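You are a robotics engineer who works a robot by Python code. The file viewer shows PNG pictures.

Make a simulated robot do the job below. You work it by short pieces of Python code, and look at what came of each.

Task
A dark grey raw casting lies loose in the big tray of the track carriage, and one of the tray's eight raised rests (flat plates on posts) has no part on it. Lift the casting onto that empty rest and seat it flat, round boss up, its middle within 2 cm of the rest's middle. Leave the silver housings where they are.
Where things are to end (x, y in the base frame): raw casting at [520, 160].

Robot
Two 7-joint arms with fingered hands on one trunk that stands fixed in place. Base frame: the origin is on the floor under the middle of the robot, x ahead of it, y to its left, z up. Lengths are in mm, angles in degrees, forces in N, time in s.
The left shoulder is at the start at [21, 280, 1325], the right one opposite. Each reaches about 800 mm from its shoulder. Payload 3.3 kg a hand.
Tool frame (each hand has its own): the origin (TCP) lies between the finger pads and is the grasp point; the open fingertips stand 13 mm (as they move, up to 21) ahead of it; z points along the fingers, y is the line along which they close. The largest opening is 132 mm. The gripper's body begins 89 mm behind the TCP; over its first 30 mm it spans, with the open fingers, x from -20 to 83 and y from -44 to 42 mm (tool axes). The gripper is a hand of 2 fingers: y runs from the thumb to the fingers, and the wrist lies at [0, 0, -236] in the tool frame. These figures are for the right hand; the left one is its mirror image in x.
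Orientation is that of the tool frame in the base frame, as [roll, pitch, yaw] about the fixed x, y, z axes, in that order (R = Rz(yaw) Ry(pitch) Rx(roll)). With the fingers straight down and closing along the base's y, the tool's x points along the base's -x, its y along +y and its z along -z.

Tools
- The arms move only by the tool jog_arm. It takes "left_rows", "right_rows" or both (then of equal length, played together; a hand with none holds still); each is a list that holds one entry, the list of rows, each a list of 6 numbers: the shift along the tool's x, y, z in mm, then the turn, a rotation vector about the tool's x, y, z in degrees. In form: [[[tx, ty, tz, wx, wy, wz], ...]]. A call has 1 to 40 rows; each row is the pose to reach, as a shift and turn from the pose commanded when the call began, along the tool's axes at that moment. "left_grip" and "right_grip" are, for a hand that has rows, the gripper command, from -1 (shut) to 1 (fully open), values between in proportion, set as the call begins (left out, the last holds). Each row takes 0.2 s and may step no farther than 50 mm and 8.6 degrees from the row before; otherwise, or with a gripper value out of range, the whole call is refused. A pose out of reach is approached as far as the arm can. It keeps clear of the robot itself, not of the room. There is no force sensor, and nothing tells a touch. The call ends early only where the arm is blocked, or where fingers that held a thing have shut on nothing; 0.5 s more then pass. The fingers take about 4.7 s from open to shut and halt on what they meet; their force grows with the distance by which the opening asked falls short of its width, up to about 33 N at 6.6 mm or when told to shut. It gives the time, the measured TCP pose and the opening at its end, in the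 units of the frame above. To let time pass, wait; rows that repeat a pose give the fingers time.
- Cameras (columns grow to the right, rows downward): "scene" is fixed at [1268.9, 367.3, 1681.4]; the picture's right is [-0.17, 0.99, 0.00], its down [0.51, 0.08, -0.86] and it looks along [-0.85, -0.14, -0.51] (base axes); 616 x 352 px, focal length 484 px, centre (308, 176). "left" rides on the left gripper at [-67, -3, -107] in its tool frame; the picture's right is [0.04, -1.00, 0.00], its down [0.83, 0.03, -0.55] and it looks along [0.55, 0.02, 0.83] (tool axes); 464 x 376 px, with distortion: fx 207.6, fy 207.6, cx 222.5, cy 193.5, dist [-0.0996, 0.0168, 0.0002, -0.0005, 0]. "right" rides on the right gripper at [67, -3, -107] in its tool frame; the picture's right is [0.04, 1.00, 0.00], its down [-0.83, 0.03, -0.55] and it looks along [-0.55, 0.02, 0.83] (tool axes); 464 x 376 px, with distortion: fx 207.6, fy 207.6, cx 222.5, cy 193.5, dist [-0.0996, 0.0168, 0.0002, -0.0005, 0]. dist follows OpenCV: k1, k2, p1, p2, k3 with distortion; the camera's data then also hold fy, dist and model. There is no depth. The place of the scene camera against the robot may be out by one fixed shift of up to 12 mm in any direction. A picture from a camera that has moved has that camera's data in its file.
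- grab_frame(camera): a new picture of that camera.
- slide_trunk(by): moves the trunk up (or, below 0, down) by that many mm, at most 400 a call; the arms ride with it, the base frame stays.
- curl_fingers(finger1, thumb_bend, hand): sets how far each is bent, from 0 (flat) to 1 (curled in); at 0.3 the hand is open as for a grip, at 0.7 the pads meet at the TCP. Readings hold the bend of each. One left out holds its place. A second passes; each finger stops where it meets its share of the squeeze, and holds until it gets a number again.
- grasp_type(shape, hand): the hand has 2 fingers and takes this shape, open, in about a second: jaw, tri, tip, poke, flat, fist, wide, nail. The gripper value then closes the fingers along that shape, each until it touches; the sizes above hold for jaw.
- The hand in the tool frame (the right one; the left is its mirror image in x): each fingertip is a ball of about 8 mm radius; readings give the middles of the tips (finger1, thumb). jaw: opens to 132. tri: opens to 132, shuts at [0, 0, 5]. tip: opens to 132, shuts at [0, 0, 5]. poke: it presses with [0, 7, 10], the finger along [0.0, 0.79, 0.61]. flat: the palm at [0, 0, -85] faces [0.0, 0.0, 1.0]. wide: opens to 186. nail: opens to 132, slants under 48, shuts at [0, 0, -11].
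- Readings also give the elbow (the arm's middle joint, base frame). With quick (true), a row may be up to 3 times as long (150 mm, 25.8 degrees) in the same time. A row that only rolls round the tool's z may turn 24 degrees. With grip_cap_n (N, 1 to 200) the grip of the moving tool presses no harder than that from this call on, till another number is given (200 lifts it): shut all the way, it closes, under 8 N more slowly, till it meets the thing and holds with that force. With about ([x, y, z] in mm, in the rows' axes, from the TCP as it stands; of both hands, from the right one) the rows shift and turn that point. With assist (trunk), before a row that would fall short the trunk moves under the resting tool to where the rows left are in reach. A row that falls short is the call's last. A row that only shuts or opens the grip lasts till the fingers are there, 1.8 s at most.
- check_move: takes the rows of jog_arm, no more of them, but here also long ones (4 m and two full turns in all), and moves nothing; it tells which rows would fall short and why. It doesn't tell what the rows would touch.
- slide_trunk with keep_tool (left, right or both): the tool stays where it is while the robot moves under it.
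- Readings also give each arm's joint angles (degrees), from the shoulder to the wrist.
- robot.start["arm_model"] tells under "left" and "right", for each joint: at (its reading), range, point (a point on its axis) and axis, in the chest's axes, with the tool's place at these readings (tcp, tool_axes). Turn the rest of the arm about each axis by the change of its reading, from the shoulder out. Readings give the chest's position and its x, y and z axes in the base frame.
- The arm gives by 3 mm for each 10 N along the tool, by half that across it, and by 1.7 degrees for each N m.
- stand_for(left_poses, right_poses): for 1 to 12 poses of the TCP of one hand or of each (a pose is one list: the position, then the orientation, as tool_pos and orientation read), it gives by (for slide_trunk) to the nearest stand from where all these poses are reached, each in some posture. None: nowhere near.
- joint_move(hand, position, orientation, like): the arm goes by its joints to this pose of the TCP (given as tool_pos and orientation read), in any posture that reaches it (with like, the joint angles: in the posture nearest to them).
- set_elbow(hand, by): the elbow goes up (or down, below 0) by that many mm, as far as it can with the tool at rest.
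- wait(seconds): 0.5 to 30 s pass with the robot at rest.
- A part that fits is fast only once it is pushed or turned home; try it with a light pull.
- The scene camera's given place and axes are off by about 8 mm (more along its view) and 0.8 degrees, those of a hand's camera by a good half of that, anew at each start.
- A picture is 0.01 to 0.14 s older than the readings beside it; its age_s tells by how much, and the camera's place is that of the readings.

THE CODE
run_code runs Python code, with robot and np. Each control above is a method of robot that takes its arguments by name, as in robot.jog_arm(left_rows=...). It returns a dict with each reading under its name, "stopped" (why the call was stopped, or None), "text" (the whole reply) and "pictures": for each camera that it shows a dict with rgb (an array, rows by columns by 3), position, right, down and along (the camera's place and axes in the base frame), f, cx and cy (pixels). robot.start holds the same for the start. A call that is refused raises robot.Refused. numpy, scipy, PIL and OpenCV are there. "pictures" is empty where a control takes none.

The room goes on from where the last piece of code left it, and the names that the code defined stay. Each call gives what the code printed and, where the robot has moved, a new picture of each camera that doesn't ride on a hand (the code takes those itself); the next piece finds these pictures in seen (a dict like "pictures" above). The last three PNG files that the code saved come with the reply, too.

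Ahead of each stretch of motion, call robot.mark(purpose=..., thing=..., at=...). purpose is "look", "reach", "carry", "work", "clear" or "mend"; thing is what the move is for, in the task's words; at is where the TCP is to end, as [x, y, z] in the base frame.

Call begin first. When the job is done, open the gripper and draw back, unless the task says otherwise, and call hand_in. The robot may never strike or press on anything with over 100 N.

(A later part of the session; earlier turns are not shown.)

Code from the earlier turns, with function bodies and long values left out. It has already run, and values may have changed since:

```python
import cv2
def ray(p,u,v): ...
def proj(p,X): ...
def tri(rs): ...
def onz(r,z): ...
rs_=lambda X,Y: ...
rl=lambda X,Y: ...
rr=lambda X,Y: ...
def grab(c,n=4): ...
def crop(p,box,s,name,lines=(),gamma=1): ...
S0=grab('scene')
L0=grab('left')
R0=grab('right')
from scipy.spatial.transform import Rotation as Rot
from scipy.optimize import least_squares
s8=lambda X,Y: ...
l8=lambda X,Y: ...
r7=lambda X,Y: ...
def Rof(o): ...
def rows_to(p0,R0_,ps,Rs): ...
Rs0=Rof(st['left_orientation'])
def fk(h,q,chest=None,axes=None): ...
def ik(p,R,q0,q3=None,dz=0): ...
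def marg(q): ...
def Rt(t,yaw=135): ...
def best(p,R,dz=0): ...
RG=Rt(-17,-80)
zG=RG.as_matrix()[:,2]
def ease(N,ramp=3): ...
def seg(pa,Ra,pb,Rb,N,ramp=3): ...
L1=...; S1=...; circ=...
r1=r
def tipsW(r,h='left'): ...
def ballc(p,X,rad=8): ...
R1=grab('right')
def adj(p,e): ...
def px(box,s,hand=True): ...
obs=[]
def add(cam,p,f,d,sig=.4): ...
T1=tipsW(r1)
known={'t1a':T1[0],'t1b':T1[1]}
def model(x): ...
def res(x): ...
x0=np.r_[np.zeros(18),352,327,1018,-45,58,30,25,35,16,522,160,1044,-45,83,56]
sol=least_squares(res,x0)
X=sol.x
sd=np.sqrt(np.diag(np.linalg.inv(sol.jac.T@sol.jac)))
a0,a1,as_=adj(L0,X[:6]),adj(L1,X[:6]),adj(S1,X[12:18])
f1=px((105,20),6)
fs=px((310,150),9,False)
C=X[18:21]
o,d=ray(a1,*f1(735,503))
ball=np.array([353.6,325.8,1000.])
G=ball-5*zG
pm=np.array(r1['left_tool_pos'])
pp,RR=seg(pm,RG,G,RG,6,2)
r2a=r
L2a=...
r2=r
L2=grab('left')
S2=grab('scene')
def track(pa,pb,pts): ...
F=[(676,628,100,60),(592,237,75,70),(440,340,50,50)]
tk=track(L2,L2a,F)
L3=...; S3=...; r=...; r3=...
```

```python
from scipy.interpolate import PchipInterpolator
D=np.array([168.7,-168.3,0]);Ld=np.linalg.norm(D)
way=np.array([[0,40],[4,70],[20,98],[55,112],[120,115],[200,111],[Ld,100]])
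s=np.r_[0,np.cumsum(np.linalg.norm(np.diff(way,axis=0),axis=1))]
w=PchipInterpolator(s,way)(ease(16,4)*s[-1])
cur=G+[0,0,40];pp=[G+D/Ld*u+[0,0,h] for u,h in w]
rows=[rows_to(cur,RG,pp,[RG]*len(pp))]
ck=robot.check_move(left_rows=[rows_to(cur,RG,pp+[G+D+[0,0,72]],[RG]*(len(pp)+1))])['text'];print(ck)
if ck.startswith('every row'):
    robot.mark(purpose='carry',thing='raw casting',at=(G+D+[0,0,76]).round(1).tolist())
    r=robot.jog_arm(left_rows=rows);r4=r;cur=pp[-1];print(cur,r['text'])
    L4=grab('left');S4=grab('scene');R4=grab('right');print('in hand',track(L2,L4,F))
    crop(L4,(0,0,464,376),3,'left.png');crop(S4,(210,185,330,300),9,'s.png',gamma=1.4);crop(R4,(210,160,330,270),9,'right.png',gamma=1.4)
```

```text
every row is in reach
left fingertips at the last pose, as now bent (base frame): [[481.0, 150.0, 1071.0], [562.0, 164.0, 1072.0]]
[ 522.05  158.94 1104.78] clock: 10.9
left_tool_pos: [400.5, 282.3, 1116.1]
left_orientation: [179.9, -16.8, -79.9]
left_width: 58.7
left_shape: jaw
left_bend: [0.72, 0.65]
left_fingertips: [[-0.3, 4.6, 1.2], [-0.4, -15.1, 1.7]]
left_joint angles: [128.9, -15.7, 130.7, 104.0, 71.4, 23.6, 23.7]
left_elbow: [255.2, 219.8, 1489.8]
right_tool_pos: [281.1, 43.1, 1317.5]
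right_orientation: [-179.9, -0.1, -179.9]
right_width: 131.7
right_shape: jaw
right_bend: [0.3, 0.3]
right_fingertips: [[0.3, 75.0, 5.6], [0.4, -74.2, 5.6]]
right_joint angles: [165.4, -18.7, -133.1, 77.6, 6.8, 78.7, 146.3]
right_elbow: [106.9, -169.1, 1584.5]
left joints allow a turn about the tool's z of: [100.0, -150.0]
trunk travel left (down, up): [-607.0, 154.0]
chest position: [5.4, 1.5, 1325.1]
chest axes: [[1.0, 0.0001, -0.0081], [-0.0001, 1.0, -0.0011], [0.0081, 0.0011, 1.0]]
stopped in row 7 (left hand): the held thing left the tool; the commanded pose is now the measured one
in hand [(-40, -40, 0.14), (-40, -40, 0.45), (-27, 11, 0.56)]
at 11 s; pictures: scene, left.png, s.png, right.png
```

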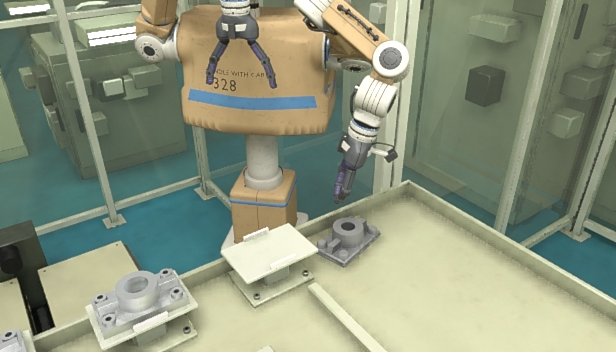

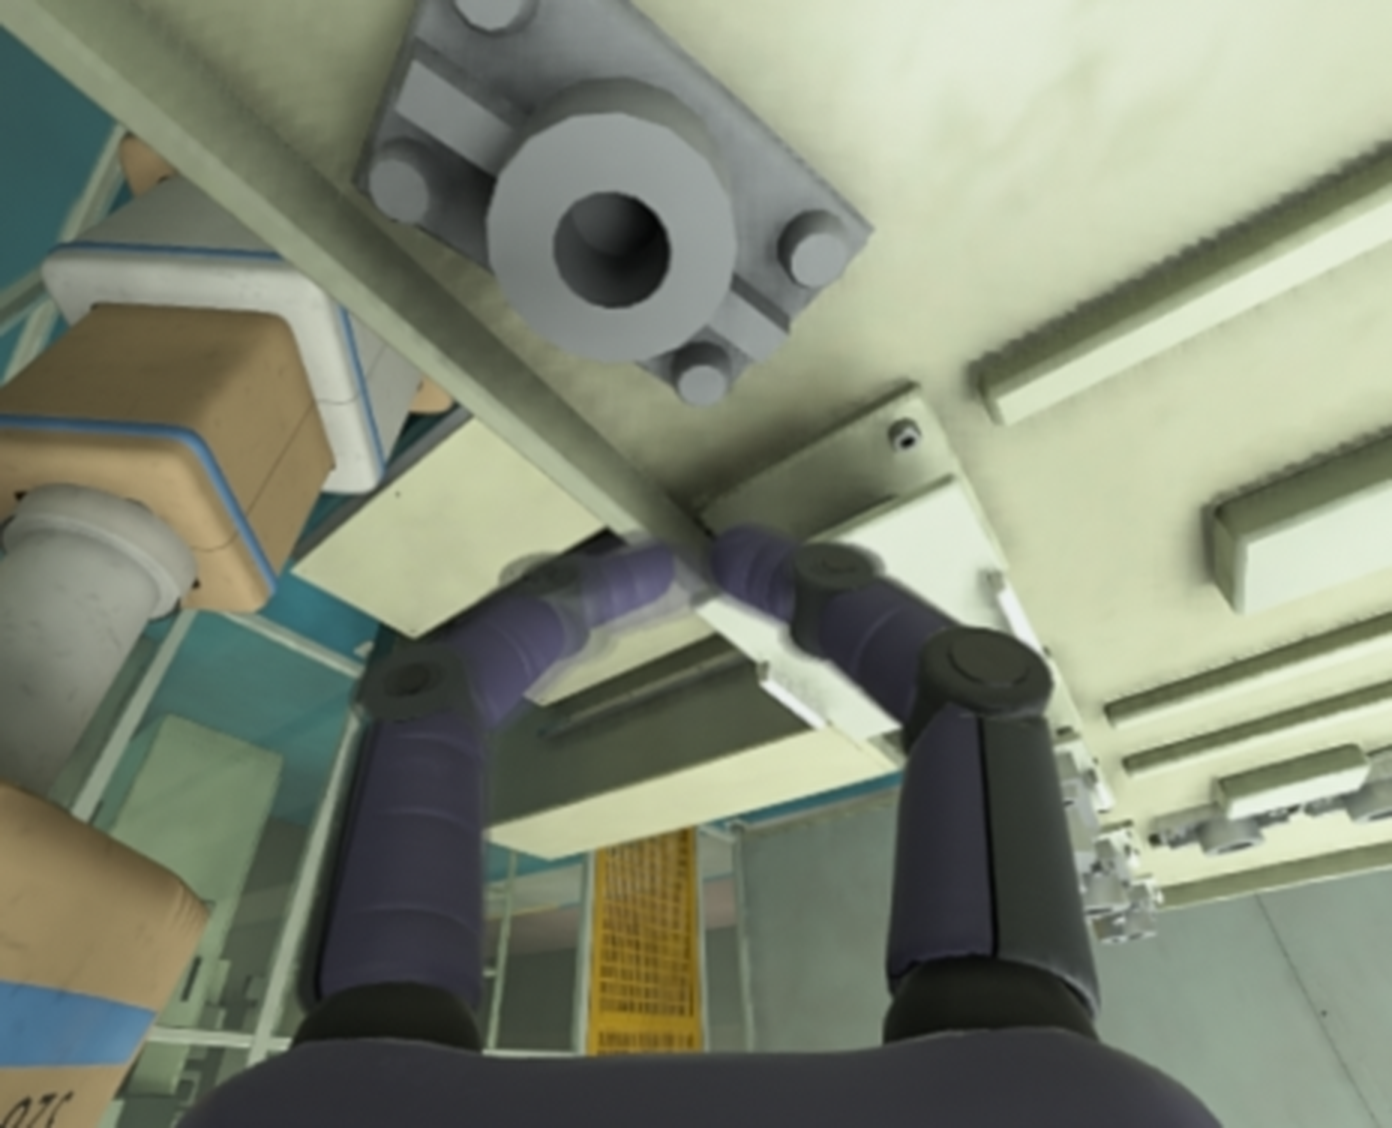

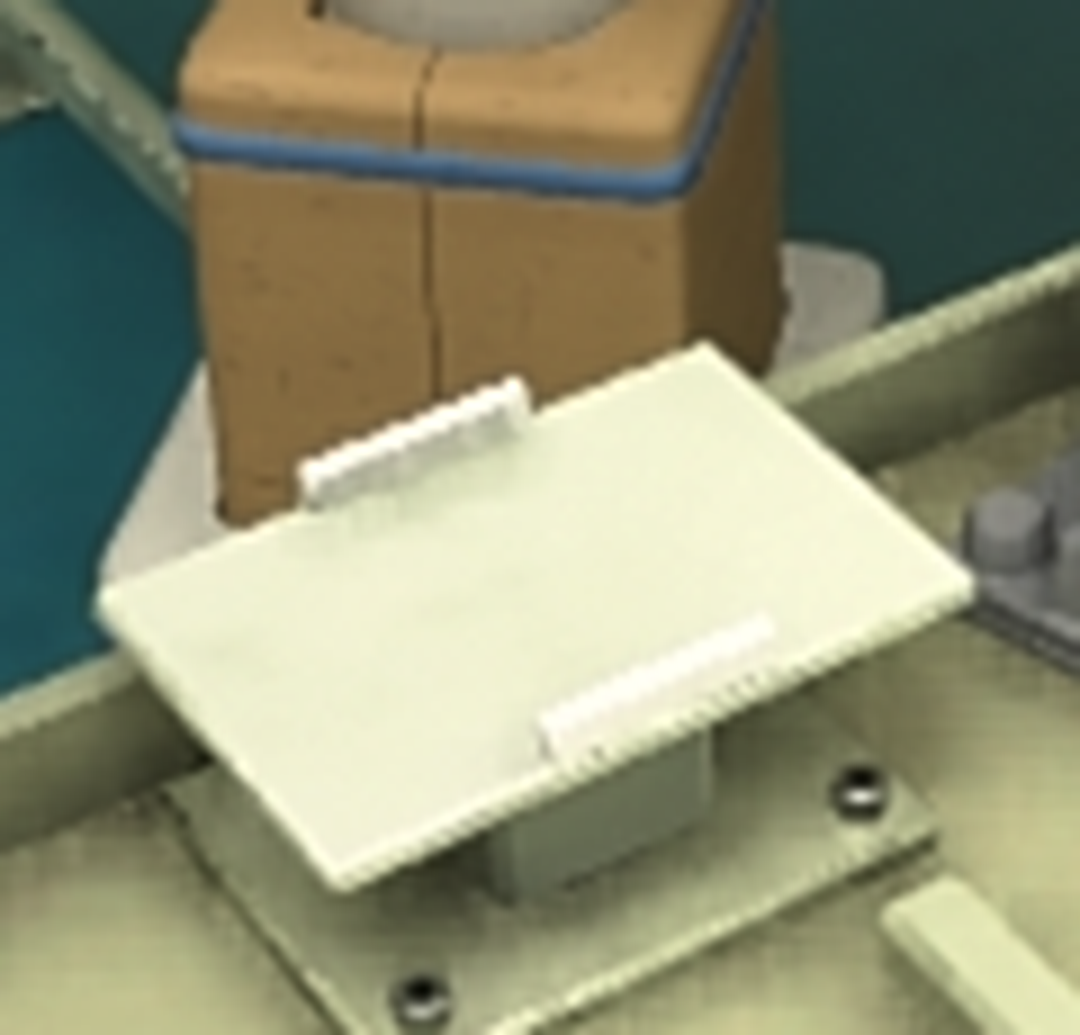

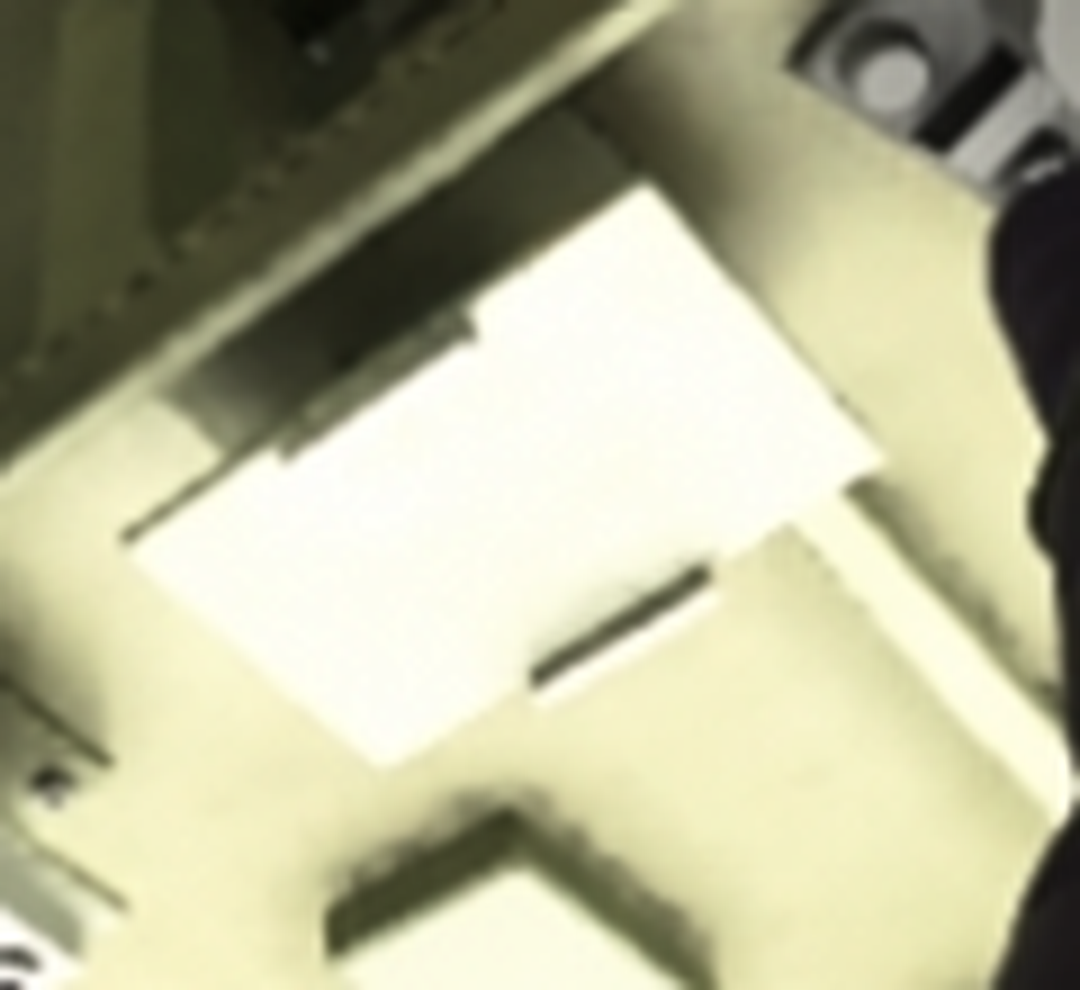

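```python
L5=grab('left');S5=grab('scene');R5=grab('right')
crop(L5,(100,0,320,160),6,'left.png',gamma=.8);crop(S5,(305,195,405,280),10,'s.png');crop(R5,(290,95,400,200),9,'right.png')
print(r2a['clock'],r2['clock'],r3['clock'],r4['clock'])
for p in (L2a,L2,L3,L5): print(p['position'],p['along'])
print(r3['text'])
```

```text
5.6 7.7 9.2 10.9
[ 340.   421.3 1085.3] [ 0.11 -0.76 -0.64]
[ 340.7  419.4 1084.1] [ 0.11 -0.76 -0.64]
[ 338.3  421.4 1124.8] [ 0.11 -0.76 -0.64]
[ 386.2  375.4 1197.8] [ 0.11 -0.76 -0.64]
clock: 9.2
left_tool_pos: [353.8, 328.2, 1043.0]
left_orientation: [-179.9, -16.9, -80.0]
left_width: 64.4
left_shape: jaw
left_bend: [0.5, 0.5]
left_fingertips: [[0.1, 40.4, 4.8], [-0.2, -41.1, 4.0]]
left_joint angles: [119.9, -10.0, 128.1, 114.2, 66.9, 13.5, 4.7]
left_elbow: [279.6, 252.5, 1455.0]
right_tool_pos: [281.9, 43.1, 1319.2]
right_orientation: [-179.9, -0.1, -179.9]
right_width: 131.7
right_shape: jaw
right_bend: [0.3, 0.3]
right_fingertips: [[0.3, 75.0, 5.6], [0.4, -74.2, 5.6]]
right_joint angles: [165.7, -18.4, -133.1, 78.0, 6.9, 78.6, 146.4]
right_elbow: [108.6, -170.3, 1579.7]
left joints allow a turn about the tool's z of: [180.0, -170.0]
trunk travel left (down, up): [-606.0, 155.0]
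chest position: [6.8, 2.0, 1326.0]
chest axes: [[1.0, 0.0, -0.008], [0.0, 1.0, -0.002], [0.008, 0.002, 1.0]]
at 11 s; pictures: left.png, s.png, right.png
```

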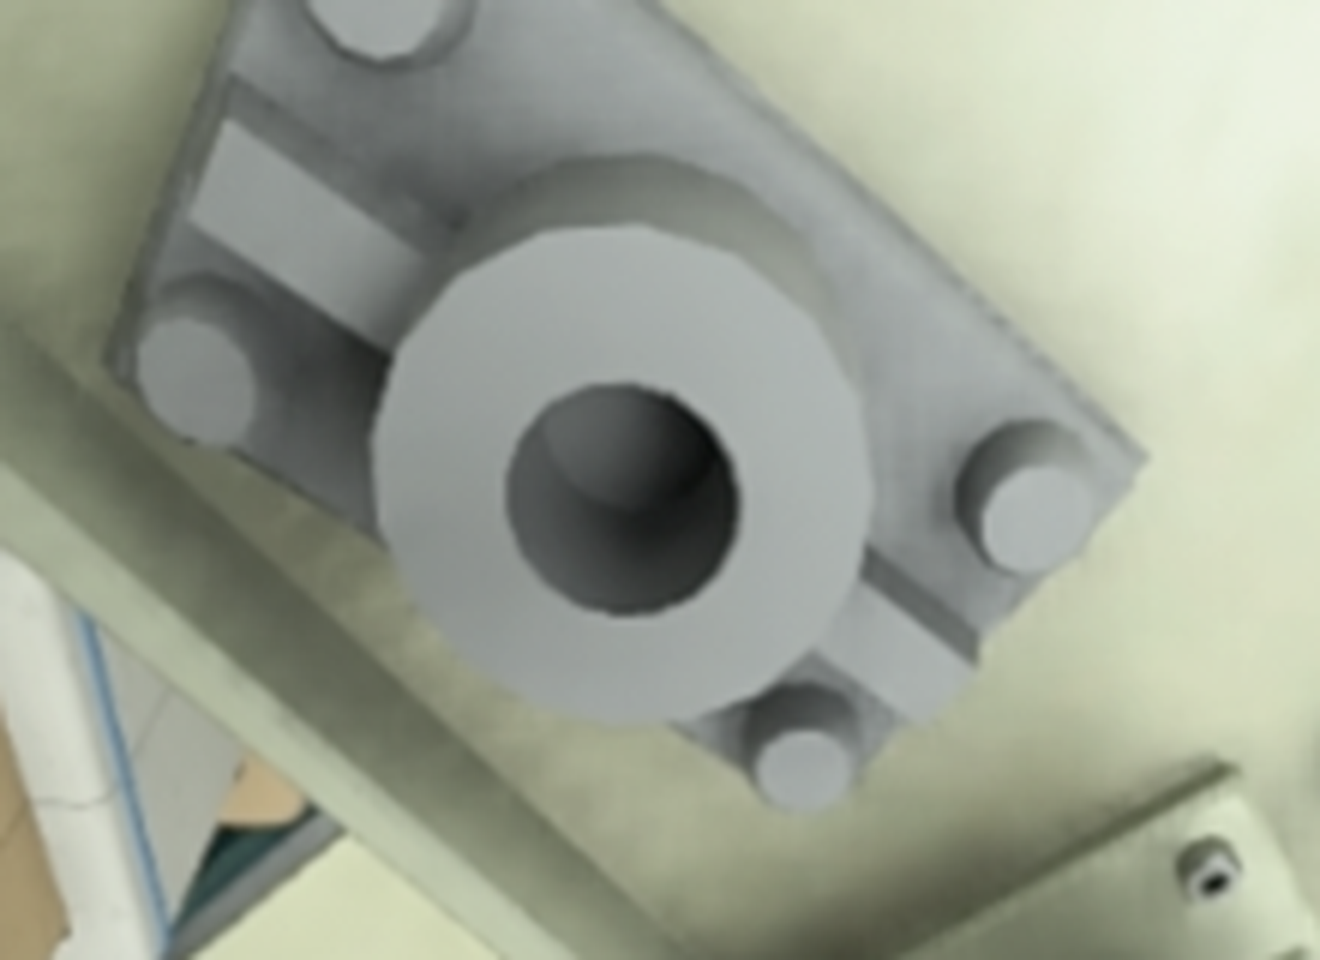

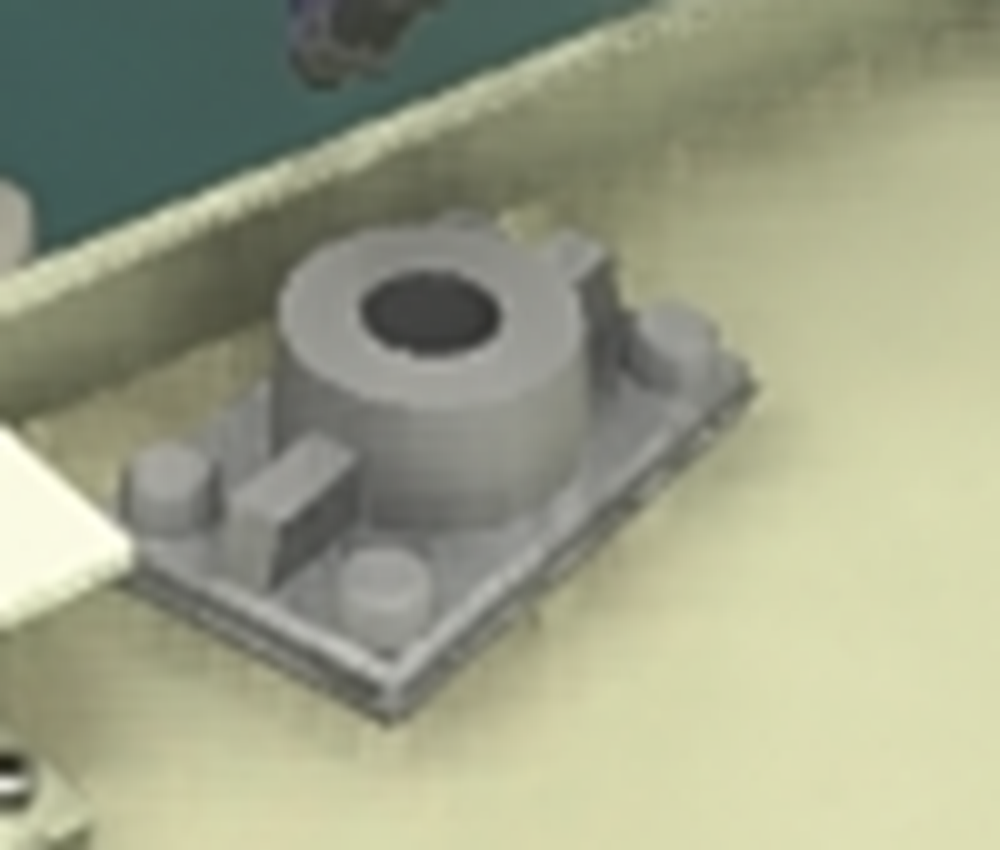

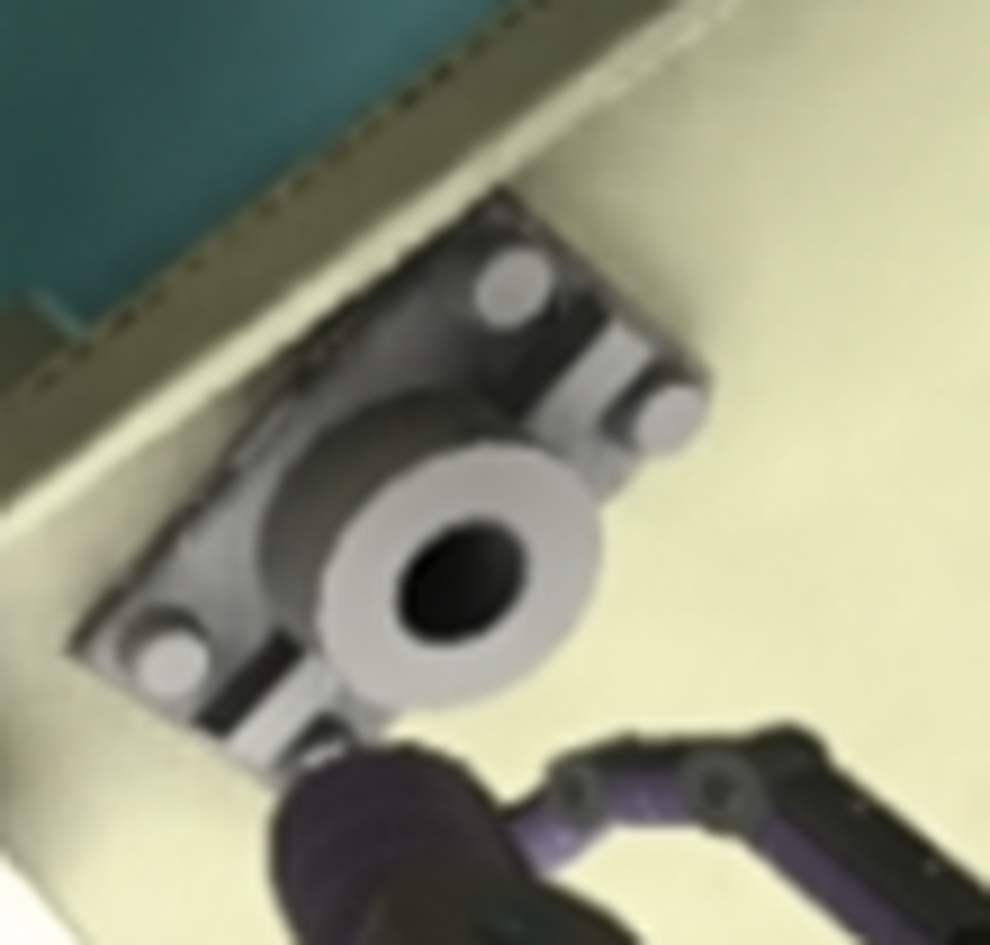

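```python
PA,PN,PZ,RB,RI=X[22:27];E=dict(l=X[:6],r=X[6:12],s=X[12:18])
LOC=dict(boss=[0,0,0],pA=[PA,PN,-PZ],pB=[PA,-PN,-PZ],pC=[-PA,PN,-PZ],pD=[-PA,-PN,-PZ],cC=[-75.3,44.7,-50.7],cD=[-75.3,-44.7,-50.7],rib=[-66.5,6.2,-17.4])
def fitc(views,x0,flat=False):
    def f(x):
        R=Rot.from_euler('xyz',x[3:],degrees=True);nz=R.as_matrix()[:,2];e=[]
        for cam,p,fx,d in views:
            q=adj(p,E[cam])
            for k,v in d.items():
                for w in (v if isinstance(v,list) else [v]):
                    uv=np.array(fx(*w))
                    if k in('rim','bore'):
                        o,dd=ray(q,*uv);Y=o+dd*((x[:3]-o)@nz)/(dd@nz)
                        e.append((np.linalg.norm(Y-x[:3])-(RB if k=='rim' else RI))*207/np.linalg.norm(Y-o))
                    else: e+=list(proj(q,x[:3]+R.apply(LOC[k]))[0]-uv)
        return np.r_[e,x[3:5]*(100 if flat else 0)]
    s=least_squares(f,x0);return s.x,round(float(np.sqrt(np.mean(s.fun**2))),2)
vl=('l',L5,px((100,0),6),dict(pA=(1037,518),pB=(803,771),pD=(196,381),rim=[(372,460),(872,490),(615,224),(630,727)],bore=[(505,497),(741,500),(622,382),(628,617)]))
vs=('s',S5,px((305,195),10,False),dict(boss=(431,312),pA=(385,573),pB=(170,469),pC=(676,328)))
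vr=('r',R5,px((290,95),9),dict(boss=(461,582),pB=(171,663),pC=(668,419),pD=(512,290)))
for v in ([vl],[vs],[vr],[vl,vs,vr]): print(fitc(v,[380,315,1019,0,0,-25],True))
print(onz(ray(adj(S5,E['s']),*vs[2](431,312)),1018.8),onz(ray(adj(R5,E['r']),*vr[2](461,582)),1018.8))
f3=px((0,0),3)
d2=dict(pC=(592,237),cC=(605,19),cD=(280,375),rib=(437,320),rim=[(494,612),(857,608),(678,503),(672,716)],bore=[(590,630),(763,626),(680,580),(674,677)])
d3=dict(pC=(592,235),cC=(605,18),cD=(283,374),rib=(438,318),rim=[(495,609),(857,605),(678,499),(672,713)],bore=[(590,627),(762,623),(680,577),(674,674)])
def tool_from_cam(p):
    # tool pose from a hand camera's given data
    B0=np.stack([L0['right'],L0['down'],L0['along']],1);Bt=Rs0.as_matrix().T@B0
    R=Rot.from_matrix(np.stack([p['right'],p['down'],p['along']],1)@Bt.T)
    return p['position']-R.apply([-67.3,-1.7,-105.9]),R
for p,d in ((L2,d2),(L3,d3)):
    x,e=fitc([('l',p,f3,d)],[354,326,p['position'][2]-65,0,0,-45]);t,R=tool_from_cam(p)
    b=t+R.apply([0,0,4.4]);print(x,e,'tip mid minus boss top',b-x[:3])
```

```text
(array([ 381.74,  305.63, 1019.61,    0.  ,    0.  ,  -29.29]), 0.1)
(array([ 373.84,  306.53, 1013.59,    0.  ,   -0.  ,  -29.83]), 0.12)
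(array([ 381.54,  307.95, 1017.58,   -0.  ,    0.  ,  -29.36]), 0.17)
(array([ 381.65,  305.96, 1020.08,    0.  ,    0.  ,  -29.28]), 0.31)
[ 380.63  306.84 1018.8 ] [ 380.7   307.16 1018.8 ]
[ 356.02  324.65 1017.23   -2.14    1.99  -45.7 ] 1.3 tip mid minus boss top [  0.22  -0.62 -18.93]
[ 353.99  326.81 1057.07   -1.91    1.91  -45.32] 1.36 tip mid minus boss top [  0.19  -0.63 -18.17]
at 11 s; pictures: none, as the robot has not moved
```

```python
def ecc(pa,pb,box,init=(0,0),s=6,m=4):
    g=lambda p:cv2.resize(cv2.cvtColor(p['rgb'],cv2.COLOR_RGB2GRAY).astype(np.float32),None,fx=s,fy=s,interpolation=cv2.INTER_CUBIC)
    A,B=g(pa),g(pb);x0,y0,x1,y1=box;ix,iy=int(round(init[0])),int(round(init[1]))
    sc=cv2.matchTemplate(B[(y0+iy-m)*s:(y1+iy+m)*s,(x0+ix-m)*s:(x1+ix+m)*s],A[y0*s:y1*s,x0*s:x1*s],cv2.TM_CCOEFF_NORMED)
    _,v,_,l=cv2.minMaxLoc(sc);return np.array([l[0]/s+ix-m,l[1]/s+iy-m]),round(v,2)
Sa=adj(S2,E['s']);lab=G+RG.apply([20,0,-110]);u0=proj(Sa,lab)[0];u1=proj(Sa,lab+[0,0,40])[0]
print(u0,u1-u0,ecc(S2,S3,(361,176,374,191),u1-u0))
b0=np.array([413,305,995.]);u0=proj(Sa,b0)[0];u1=proj(Sa,b0+[0,0,40])[0];print(u0,u1-u0,ecc(S2,S3,(332,228,353,252),u1-u0))
print('casting moved by shut',ecc(S1,S2,(322,228,353,258)))
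p4=np.array(r4['left_tool_pos']);R4t=Rof(r4['left_orientation'])
for yp,t in [(-80,-17),(-80,-12),(-80,-8),(-85,-10),(-75,-17),(-85,-5),(-80,0)]:
    Rg2=Rt(t,yp+15.8);Rp=Rt(t,yp);z=Rg2.as_matrix()[:,2];g2=np.array([381.5,306,997])-5*z
    T=np.array([522.5,158.2,1073])-5*Rp.as_matrix()[:,2]
    pp=[g2-60*z,g2-30*z,g2,g2+[0,0,35],g2+[0,0,70],g2+[0,0,105]]+[g2+(T-g2)*[u,u,0]+[0,0,105] for u in(.2,.4,.6,.8,1)]+[T-[0,0,3]]
    RR=[Rg2]*4+[Rt(t,yp+12),Rt(t,yp+8),Rt(t,yp+4)]+[Rp]*5
    print(yp,t,robot.check_move(left_rows=[rows_to(p4,R4t,pp,RR)])['text'].split('\n')[0][:150])
```

```text
[366.01 184.82] [  1.07 -15.52] (array([  1.5 , -15.67]), 0.99)
[345.51 243.13] [  0.66 -14.19] (array([  1. , -13.5]), 0.94)
casting moved by shut (array([0., 0.]), 0.98)
-80 -17 every row is in reach
-80 -12 every row is in reach
-80 -8 left hand would fall short: row 8, 9, 10, 11, 12 (row 8: the arm would meet the robot's body; short by 24.0 mm and 2.0 degrees; another posture of the
-85 -10 every row is in reach
-75 -17 every row is in reach
-85 -5 left hand would fall short: row 7, 8, 9, 10, 11, 12 (row 7: the arm would meet the robot's body; short by 20.0 mm and 2.0 degrees; another posture of 
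-80 0 left hand would fall short: row 1, 2, 3, 4, 5, 6, 7, 8, 9, 10, 11, 12 (row 1: the arm would meet the robot's body; short by 17.0 mm and 6.0 degrees; a
at 11 s; pictures: scene
```

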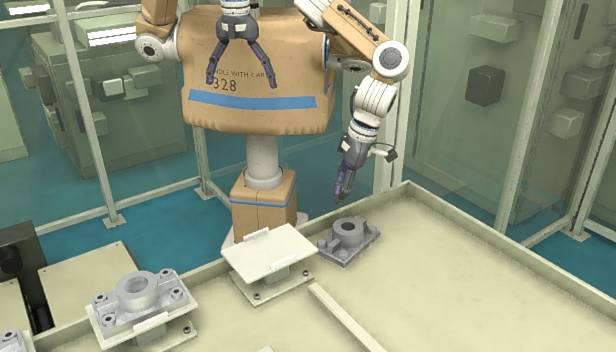

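```python
for z in (980,983,986):
    print(z,[np.linalg.norm((onz(ray(adj(p,E['l']),*uv),z)-cc)[:2]).round(1) for p,uv,cc in [(L1,f1(735,503),C),(L2,f3(683,366),np.array([355.6,324.6,0])),(L5,px((100,0),6)(630,152),np.array([381.7,305.6,0]))]])
RG2=Rt(-14,-64.2);RP=Rt(-14,-80);z2=RG2.as_matrix()[:,2]
G2=np.array([381.5,305.8,997.])-5*z2;pre2=G2-45*z2
pp,RR=seg(p4,R4t,pre2,RG2,15,4)
robot.mark(purpose='mend',thing='raw casting',at=G2.round(1).tolist())
r=robot.jog_arm(left_rows=[rows_to(p4,R4t,pp,RR)],left_grip=0.45);r6=r;print(pre2,r['text'])
L6=grab('left');crop(L6,(105,20,355,225),6,'left.png',[circ([381.7,305.6,1019.6],35.2)] and [],gamma=.8)
print(tool_from_cam(L6)[0])
```

```text
980 [np.float64(35.2), np.float64(35.8), np.float64(36.2)]
983 [np.float64(36.7), np.float64(37.6), np.float64(36.8)]
986 [np.float64(38.2), np.float64(39.4), np.float64(37.3)]
[ 376.24  316.69 1045.51] clock: 14.4
left_tool_pos: [375.8, 315.7, 1044.2]
left_orientation: [-180.0, -14.0, -64.3]
left_width: 94.0
left_shape: jaw
left_bend: [0.41, 0.42]
left_fingertips: [[-0.1, 55.9, 4.8], [0.1, -55.9, 4.8]]
left_joint angles: [120.6, -15.4, 129.6, 113.9, 64.2, 9.5, 25.2]
left_elbow: [276.7, 224.5, 1454.2]
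right_tool_pos: [282.0, 44.2, 1318.8]
right_orientation: [-179.9, -0.1, -179.9]
right_width: 131.7
right_shape: jaw
right_bend: [0.3, 0.3]
right_fingertips: [[0.3, 75.0, 5.6], [0.4, -74.2, 5.6]]
right_joint angles: [165.5, -18.6, -133.1, 77.7, 6.8, 78.7, 146.3]
right_elbow: [108.0, -168.3, 1583.1]
left joints allow a turn about the tool's z of: [180.0, -150.0]
trunk travel left (down, up): [-607.0, 154.0]
chest position: [5.0, 1.7, 1325.4]
chest axes: [[1.0, 0.0, -0.0075], [0.0, 1.0, -0.0014], [0.0075, 0.0014, 1.0]]
[ 378.53  316.83 1045.96]
at 14 s; pictures: scene, left.png
```

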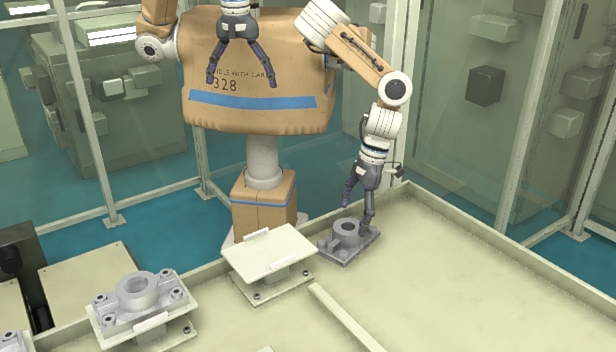

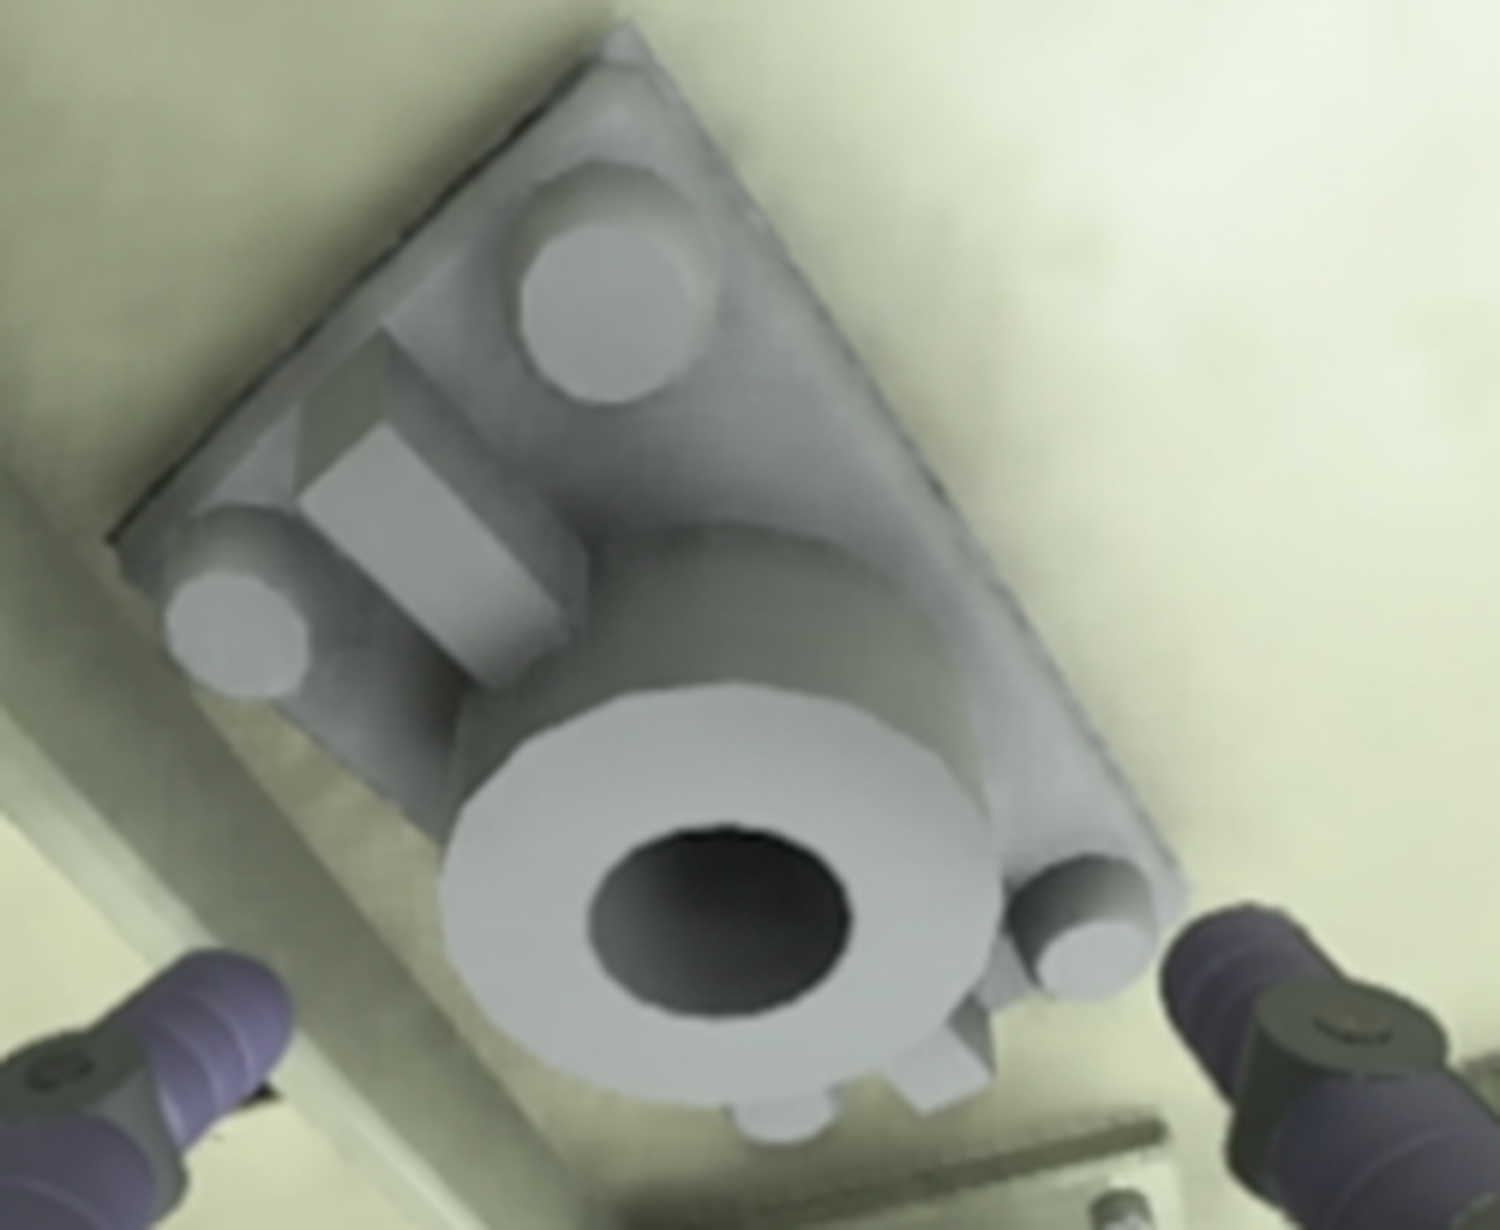

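```python
v6=('l',L6,f1,dict(pA=(1093,958),pD=(238,635),pC=(609,314),rim=[(440,900),(1003,890),(728,683),(715,1107)],bore=[(588,921),(853,917),(724,824),(717,1020)]))
x6,e=fitc([v6],[381,306,1019,0,0,-29],True);t6,R6=tool_from_cam(L6);print(x6,e,fitc([v6],[381,306,1019,0,0,-29]))
print('boss top rel TCP',x6[:3]-t6,' planned',np.array([381.5,305.8,1019])-pre2)
S6=grab('scene');Sa=adj(S6,E['s']);Rr6=grab('right');Ra=adj(Rr6,E['r'])
bs=onz(ray(Sa,*vs[2](431,312)),1019)
tS=bs-(x6[:3]-t6);tp=tS+RG2.apply(np.array(r6['left_fingertips']))
crop(Sa,(315,185,395,265),12,'s.png',[ballc(Sa,q) for q in tp]+[circ(bs,16.5)])
crop(Ra,(310,110,410,210),10,'right.png',[ballc(Ra,q) for q in tp]+[circ(bs,16.5)])
S2a=adj(S2,E['s']);b2=onz(ray(S2a,*px((215,200),8,False)(1138,161)),1019)
crop(S2a,(320,185,400,265),12,'s2.png',[ballc(S2a,b2+[0,0,-19]+RG.apply([0,y,0])) for y in (40.7,-40.7)]+[circ(b2,16.5)])
```

```text
[ 382.87  306.92 1018.84   -0.      0.    -29.2 ] 0.17 (array([ 382.94,  306.96, 1018.84,   -0.36,    0.15,  -29.31]), 0.13)
boss top rel TCP [  4.35  -9.9  -27.12]  planned [  5.26 -10.89 -26.51]
at 14 s; pictures: s.png, right.png, s2.png
```

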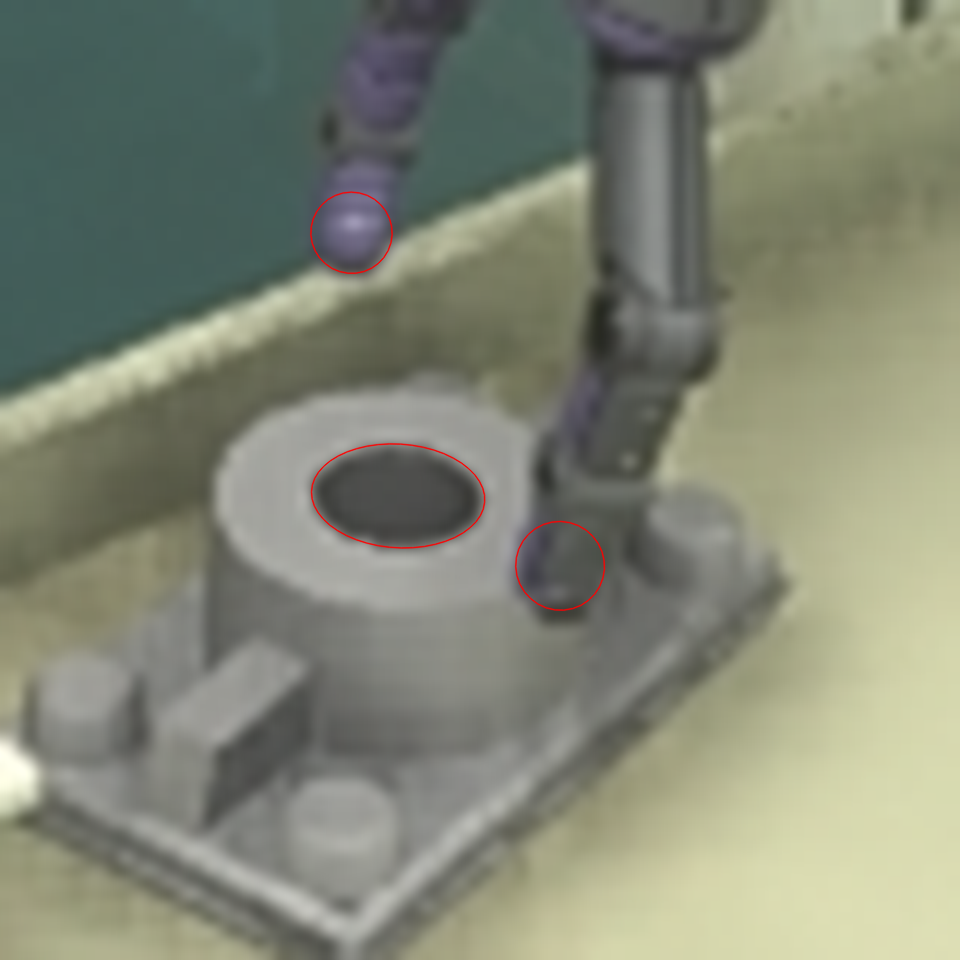

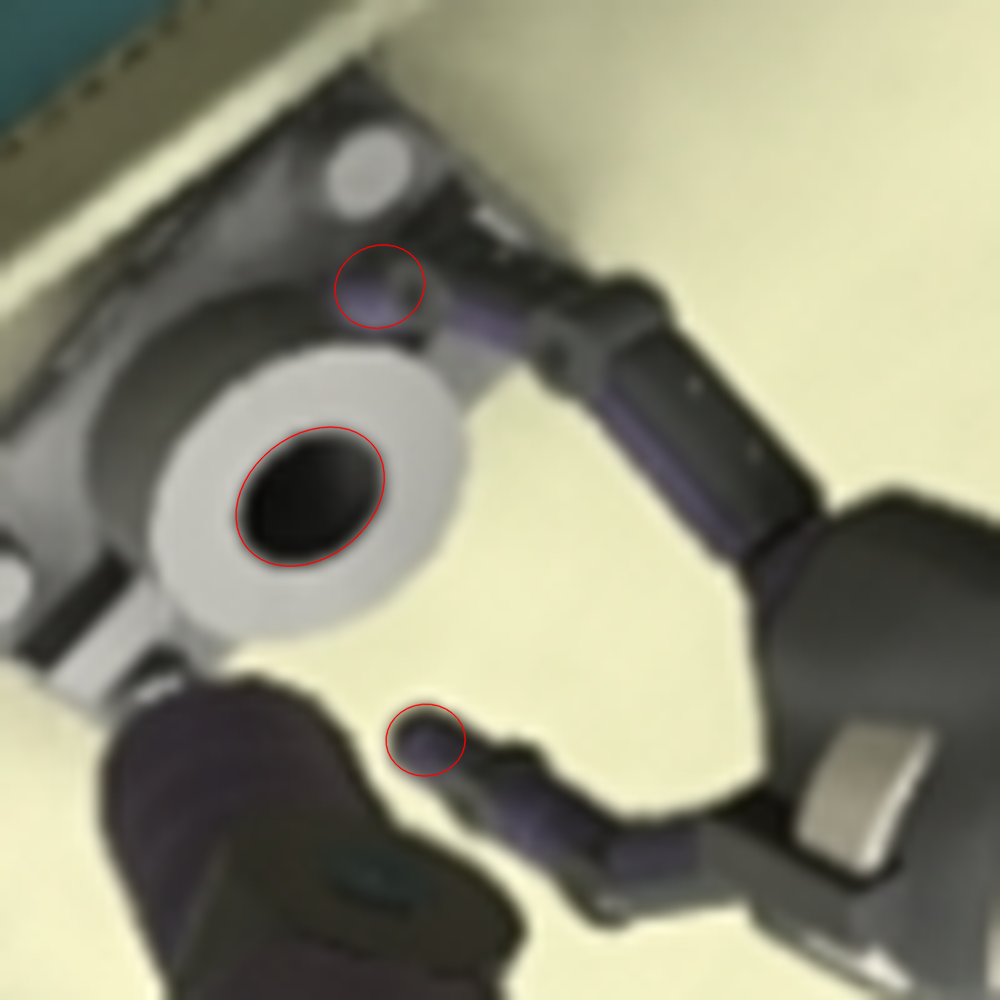

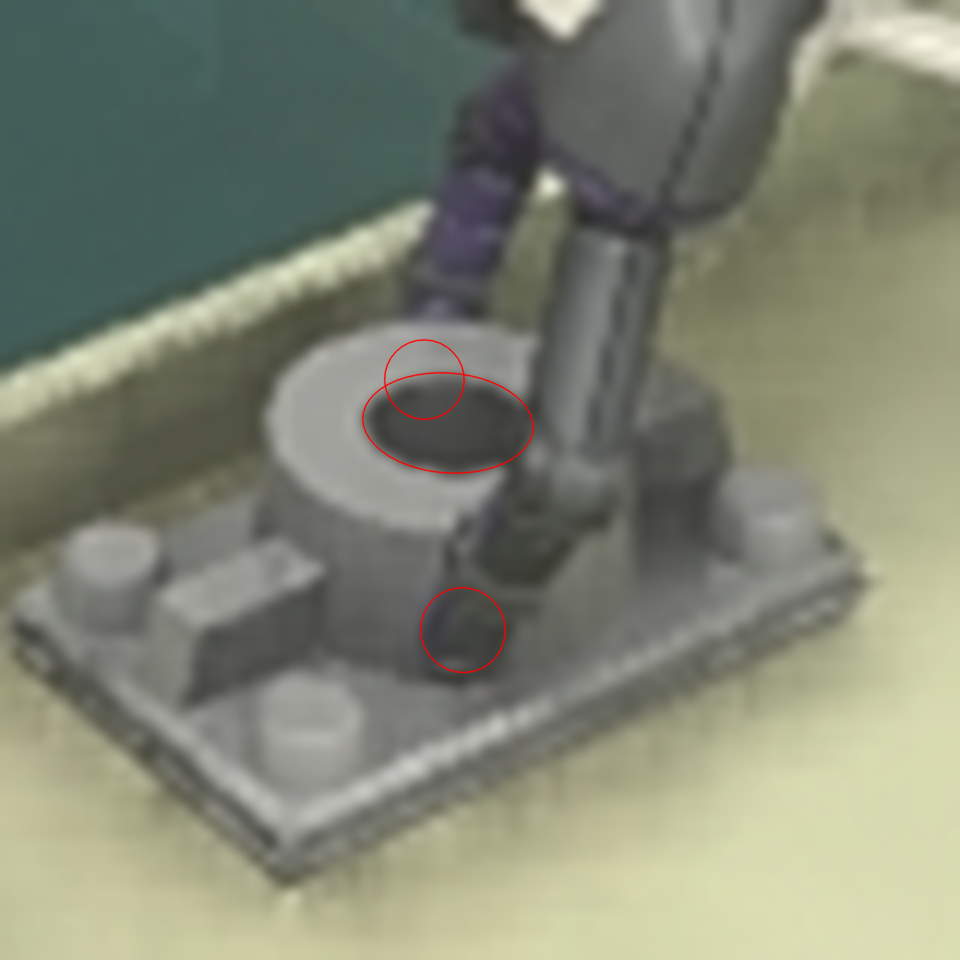

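```python
G2=pre2+(x6[:3]-t6)+[0,0,-23.5]-4.6*z2
pp,RR=seg(pre2,RG2,G2,RG2,5,2)
robot.mark(purpose='mend',thing='raw casting',at=G2.round(1).tolist())
r=robot.jog_arm(left_rows=[rows_to(pre2,RG2,pp,RR)]);print(G2,r['left_tool_pos'],r['stopped'])
def show(r): print(r['clock'],r['left_tool_pos'],r['left_orientation'],r['left_width'],r['left_fingertips'],r['left_bend'],r['stopped'])
assert r['stopped'] is None
r=robot.jog_arm(left_rows=[[[0]*6]],left_grip=-1);show(r);L7=grab('left');S7=grab('scene')
assert r['stopped'] is None and 60<r['left_width']<74
r=robot.jog_arm(left_rows=[rows_to(G2,RG2,[G2+[0,0,h] for h in (1.5,4,6.5,8)],[RG2]*4)]);show(r);L8=grab('left');S8=grab('scene')
F=[(676,660,100,60),(592,270,75,70),(440,370,50,50)]
print(track(L7,L8,F))
r=robot.wait(seconds=2.5);show(r);L9=grab('left');S9=grab('scene');print(track(L7,L9,F))
crop(L7,(0,0,464,376),3,'l7.png');crop(L9,(0,0,464,376),3,'left.png');crop(S9,(305,165,415,275),9,'s.png')
```

```text
[380.1  307.79 999.36] [380.9, 306.4, 998.3] None
17.8 [379.2, 306.1, 997.4] [179.8, -14.0, -64.4] 64.8 [[0.0, 39.3, 5.1], [0.2, -43.2, 4.4]] [0.51, 0.49] None
19.3 [379.6, 306.9, 1006.1] [-179.9, -14.1, -64.2] 64.7 [[0.0, 39.3, 5.1], [0.2, -43.2, 4.4]] [0.51, 0.49] None
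[(0, -2, 1.0), (0, -1, 1.0), (0, -2, 0.98)]
21.8 [379.4, 306.7, 1006.0] [180.0, -14.1, -64.2] 64.7 [[0.0, 39.3, 5.1], [0.2, -43.2, 4.4]] [0.51, 0.49] None
[(0, -2, 1.0), (0, -1, 1.0), (0, -1, 0.98)]
at 22 s; pictures: scene, l7.png, left.png, s.png
```

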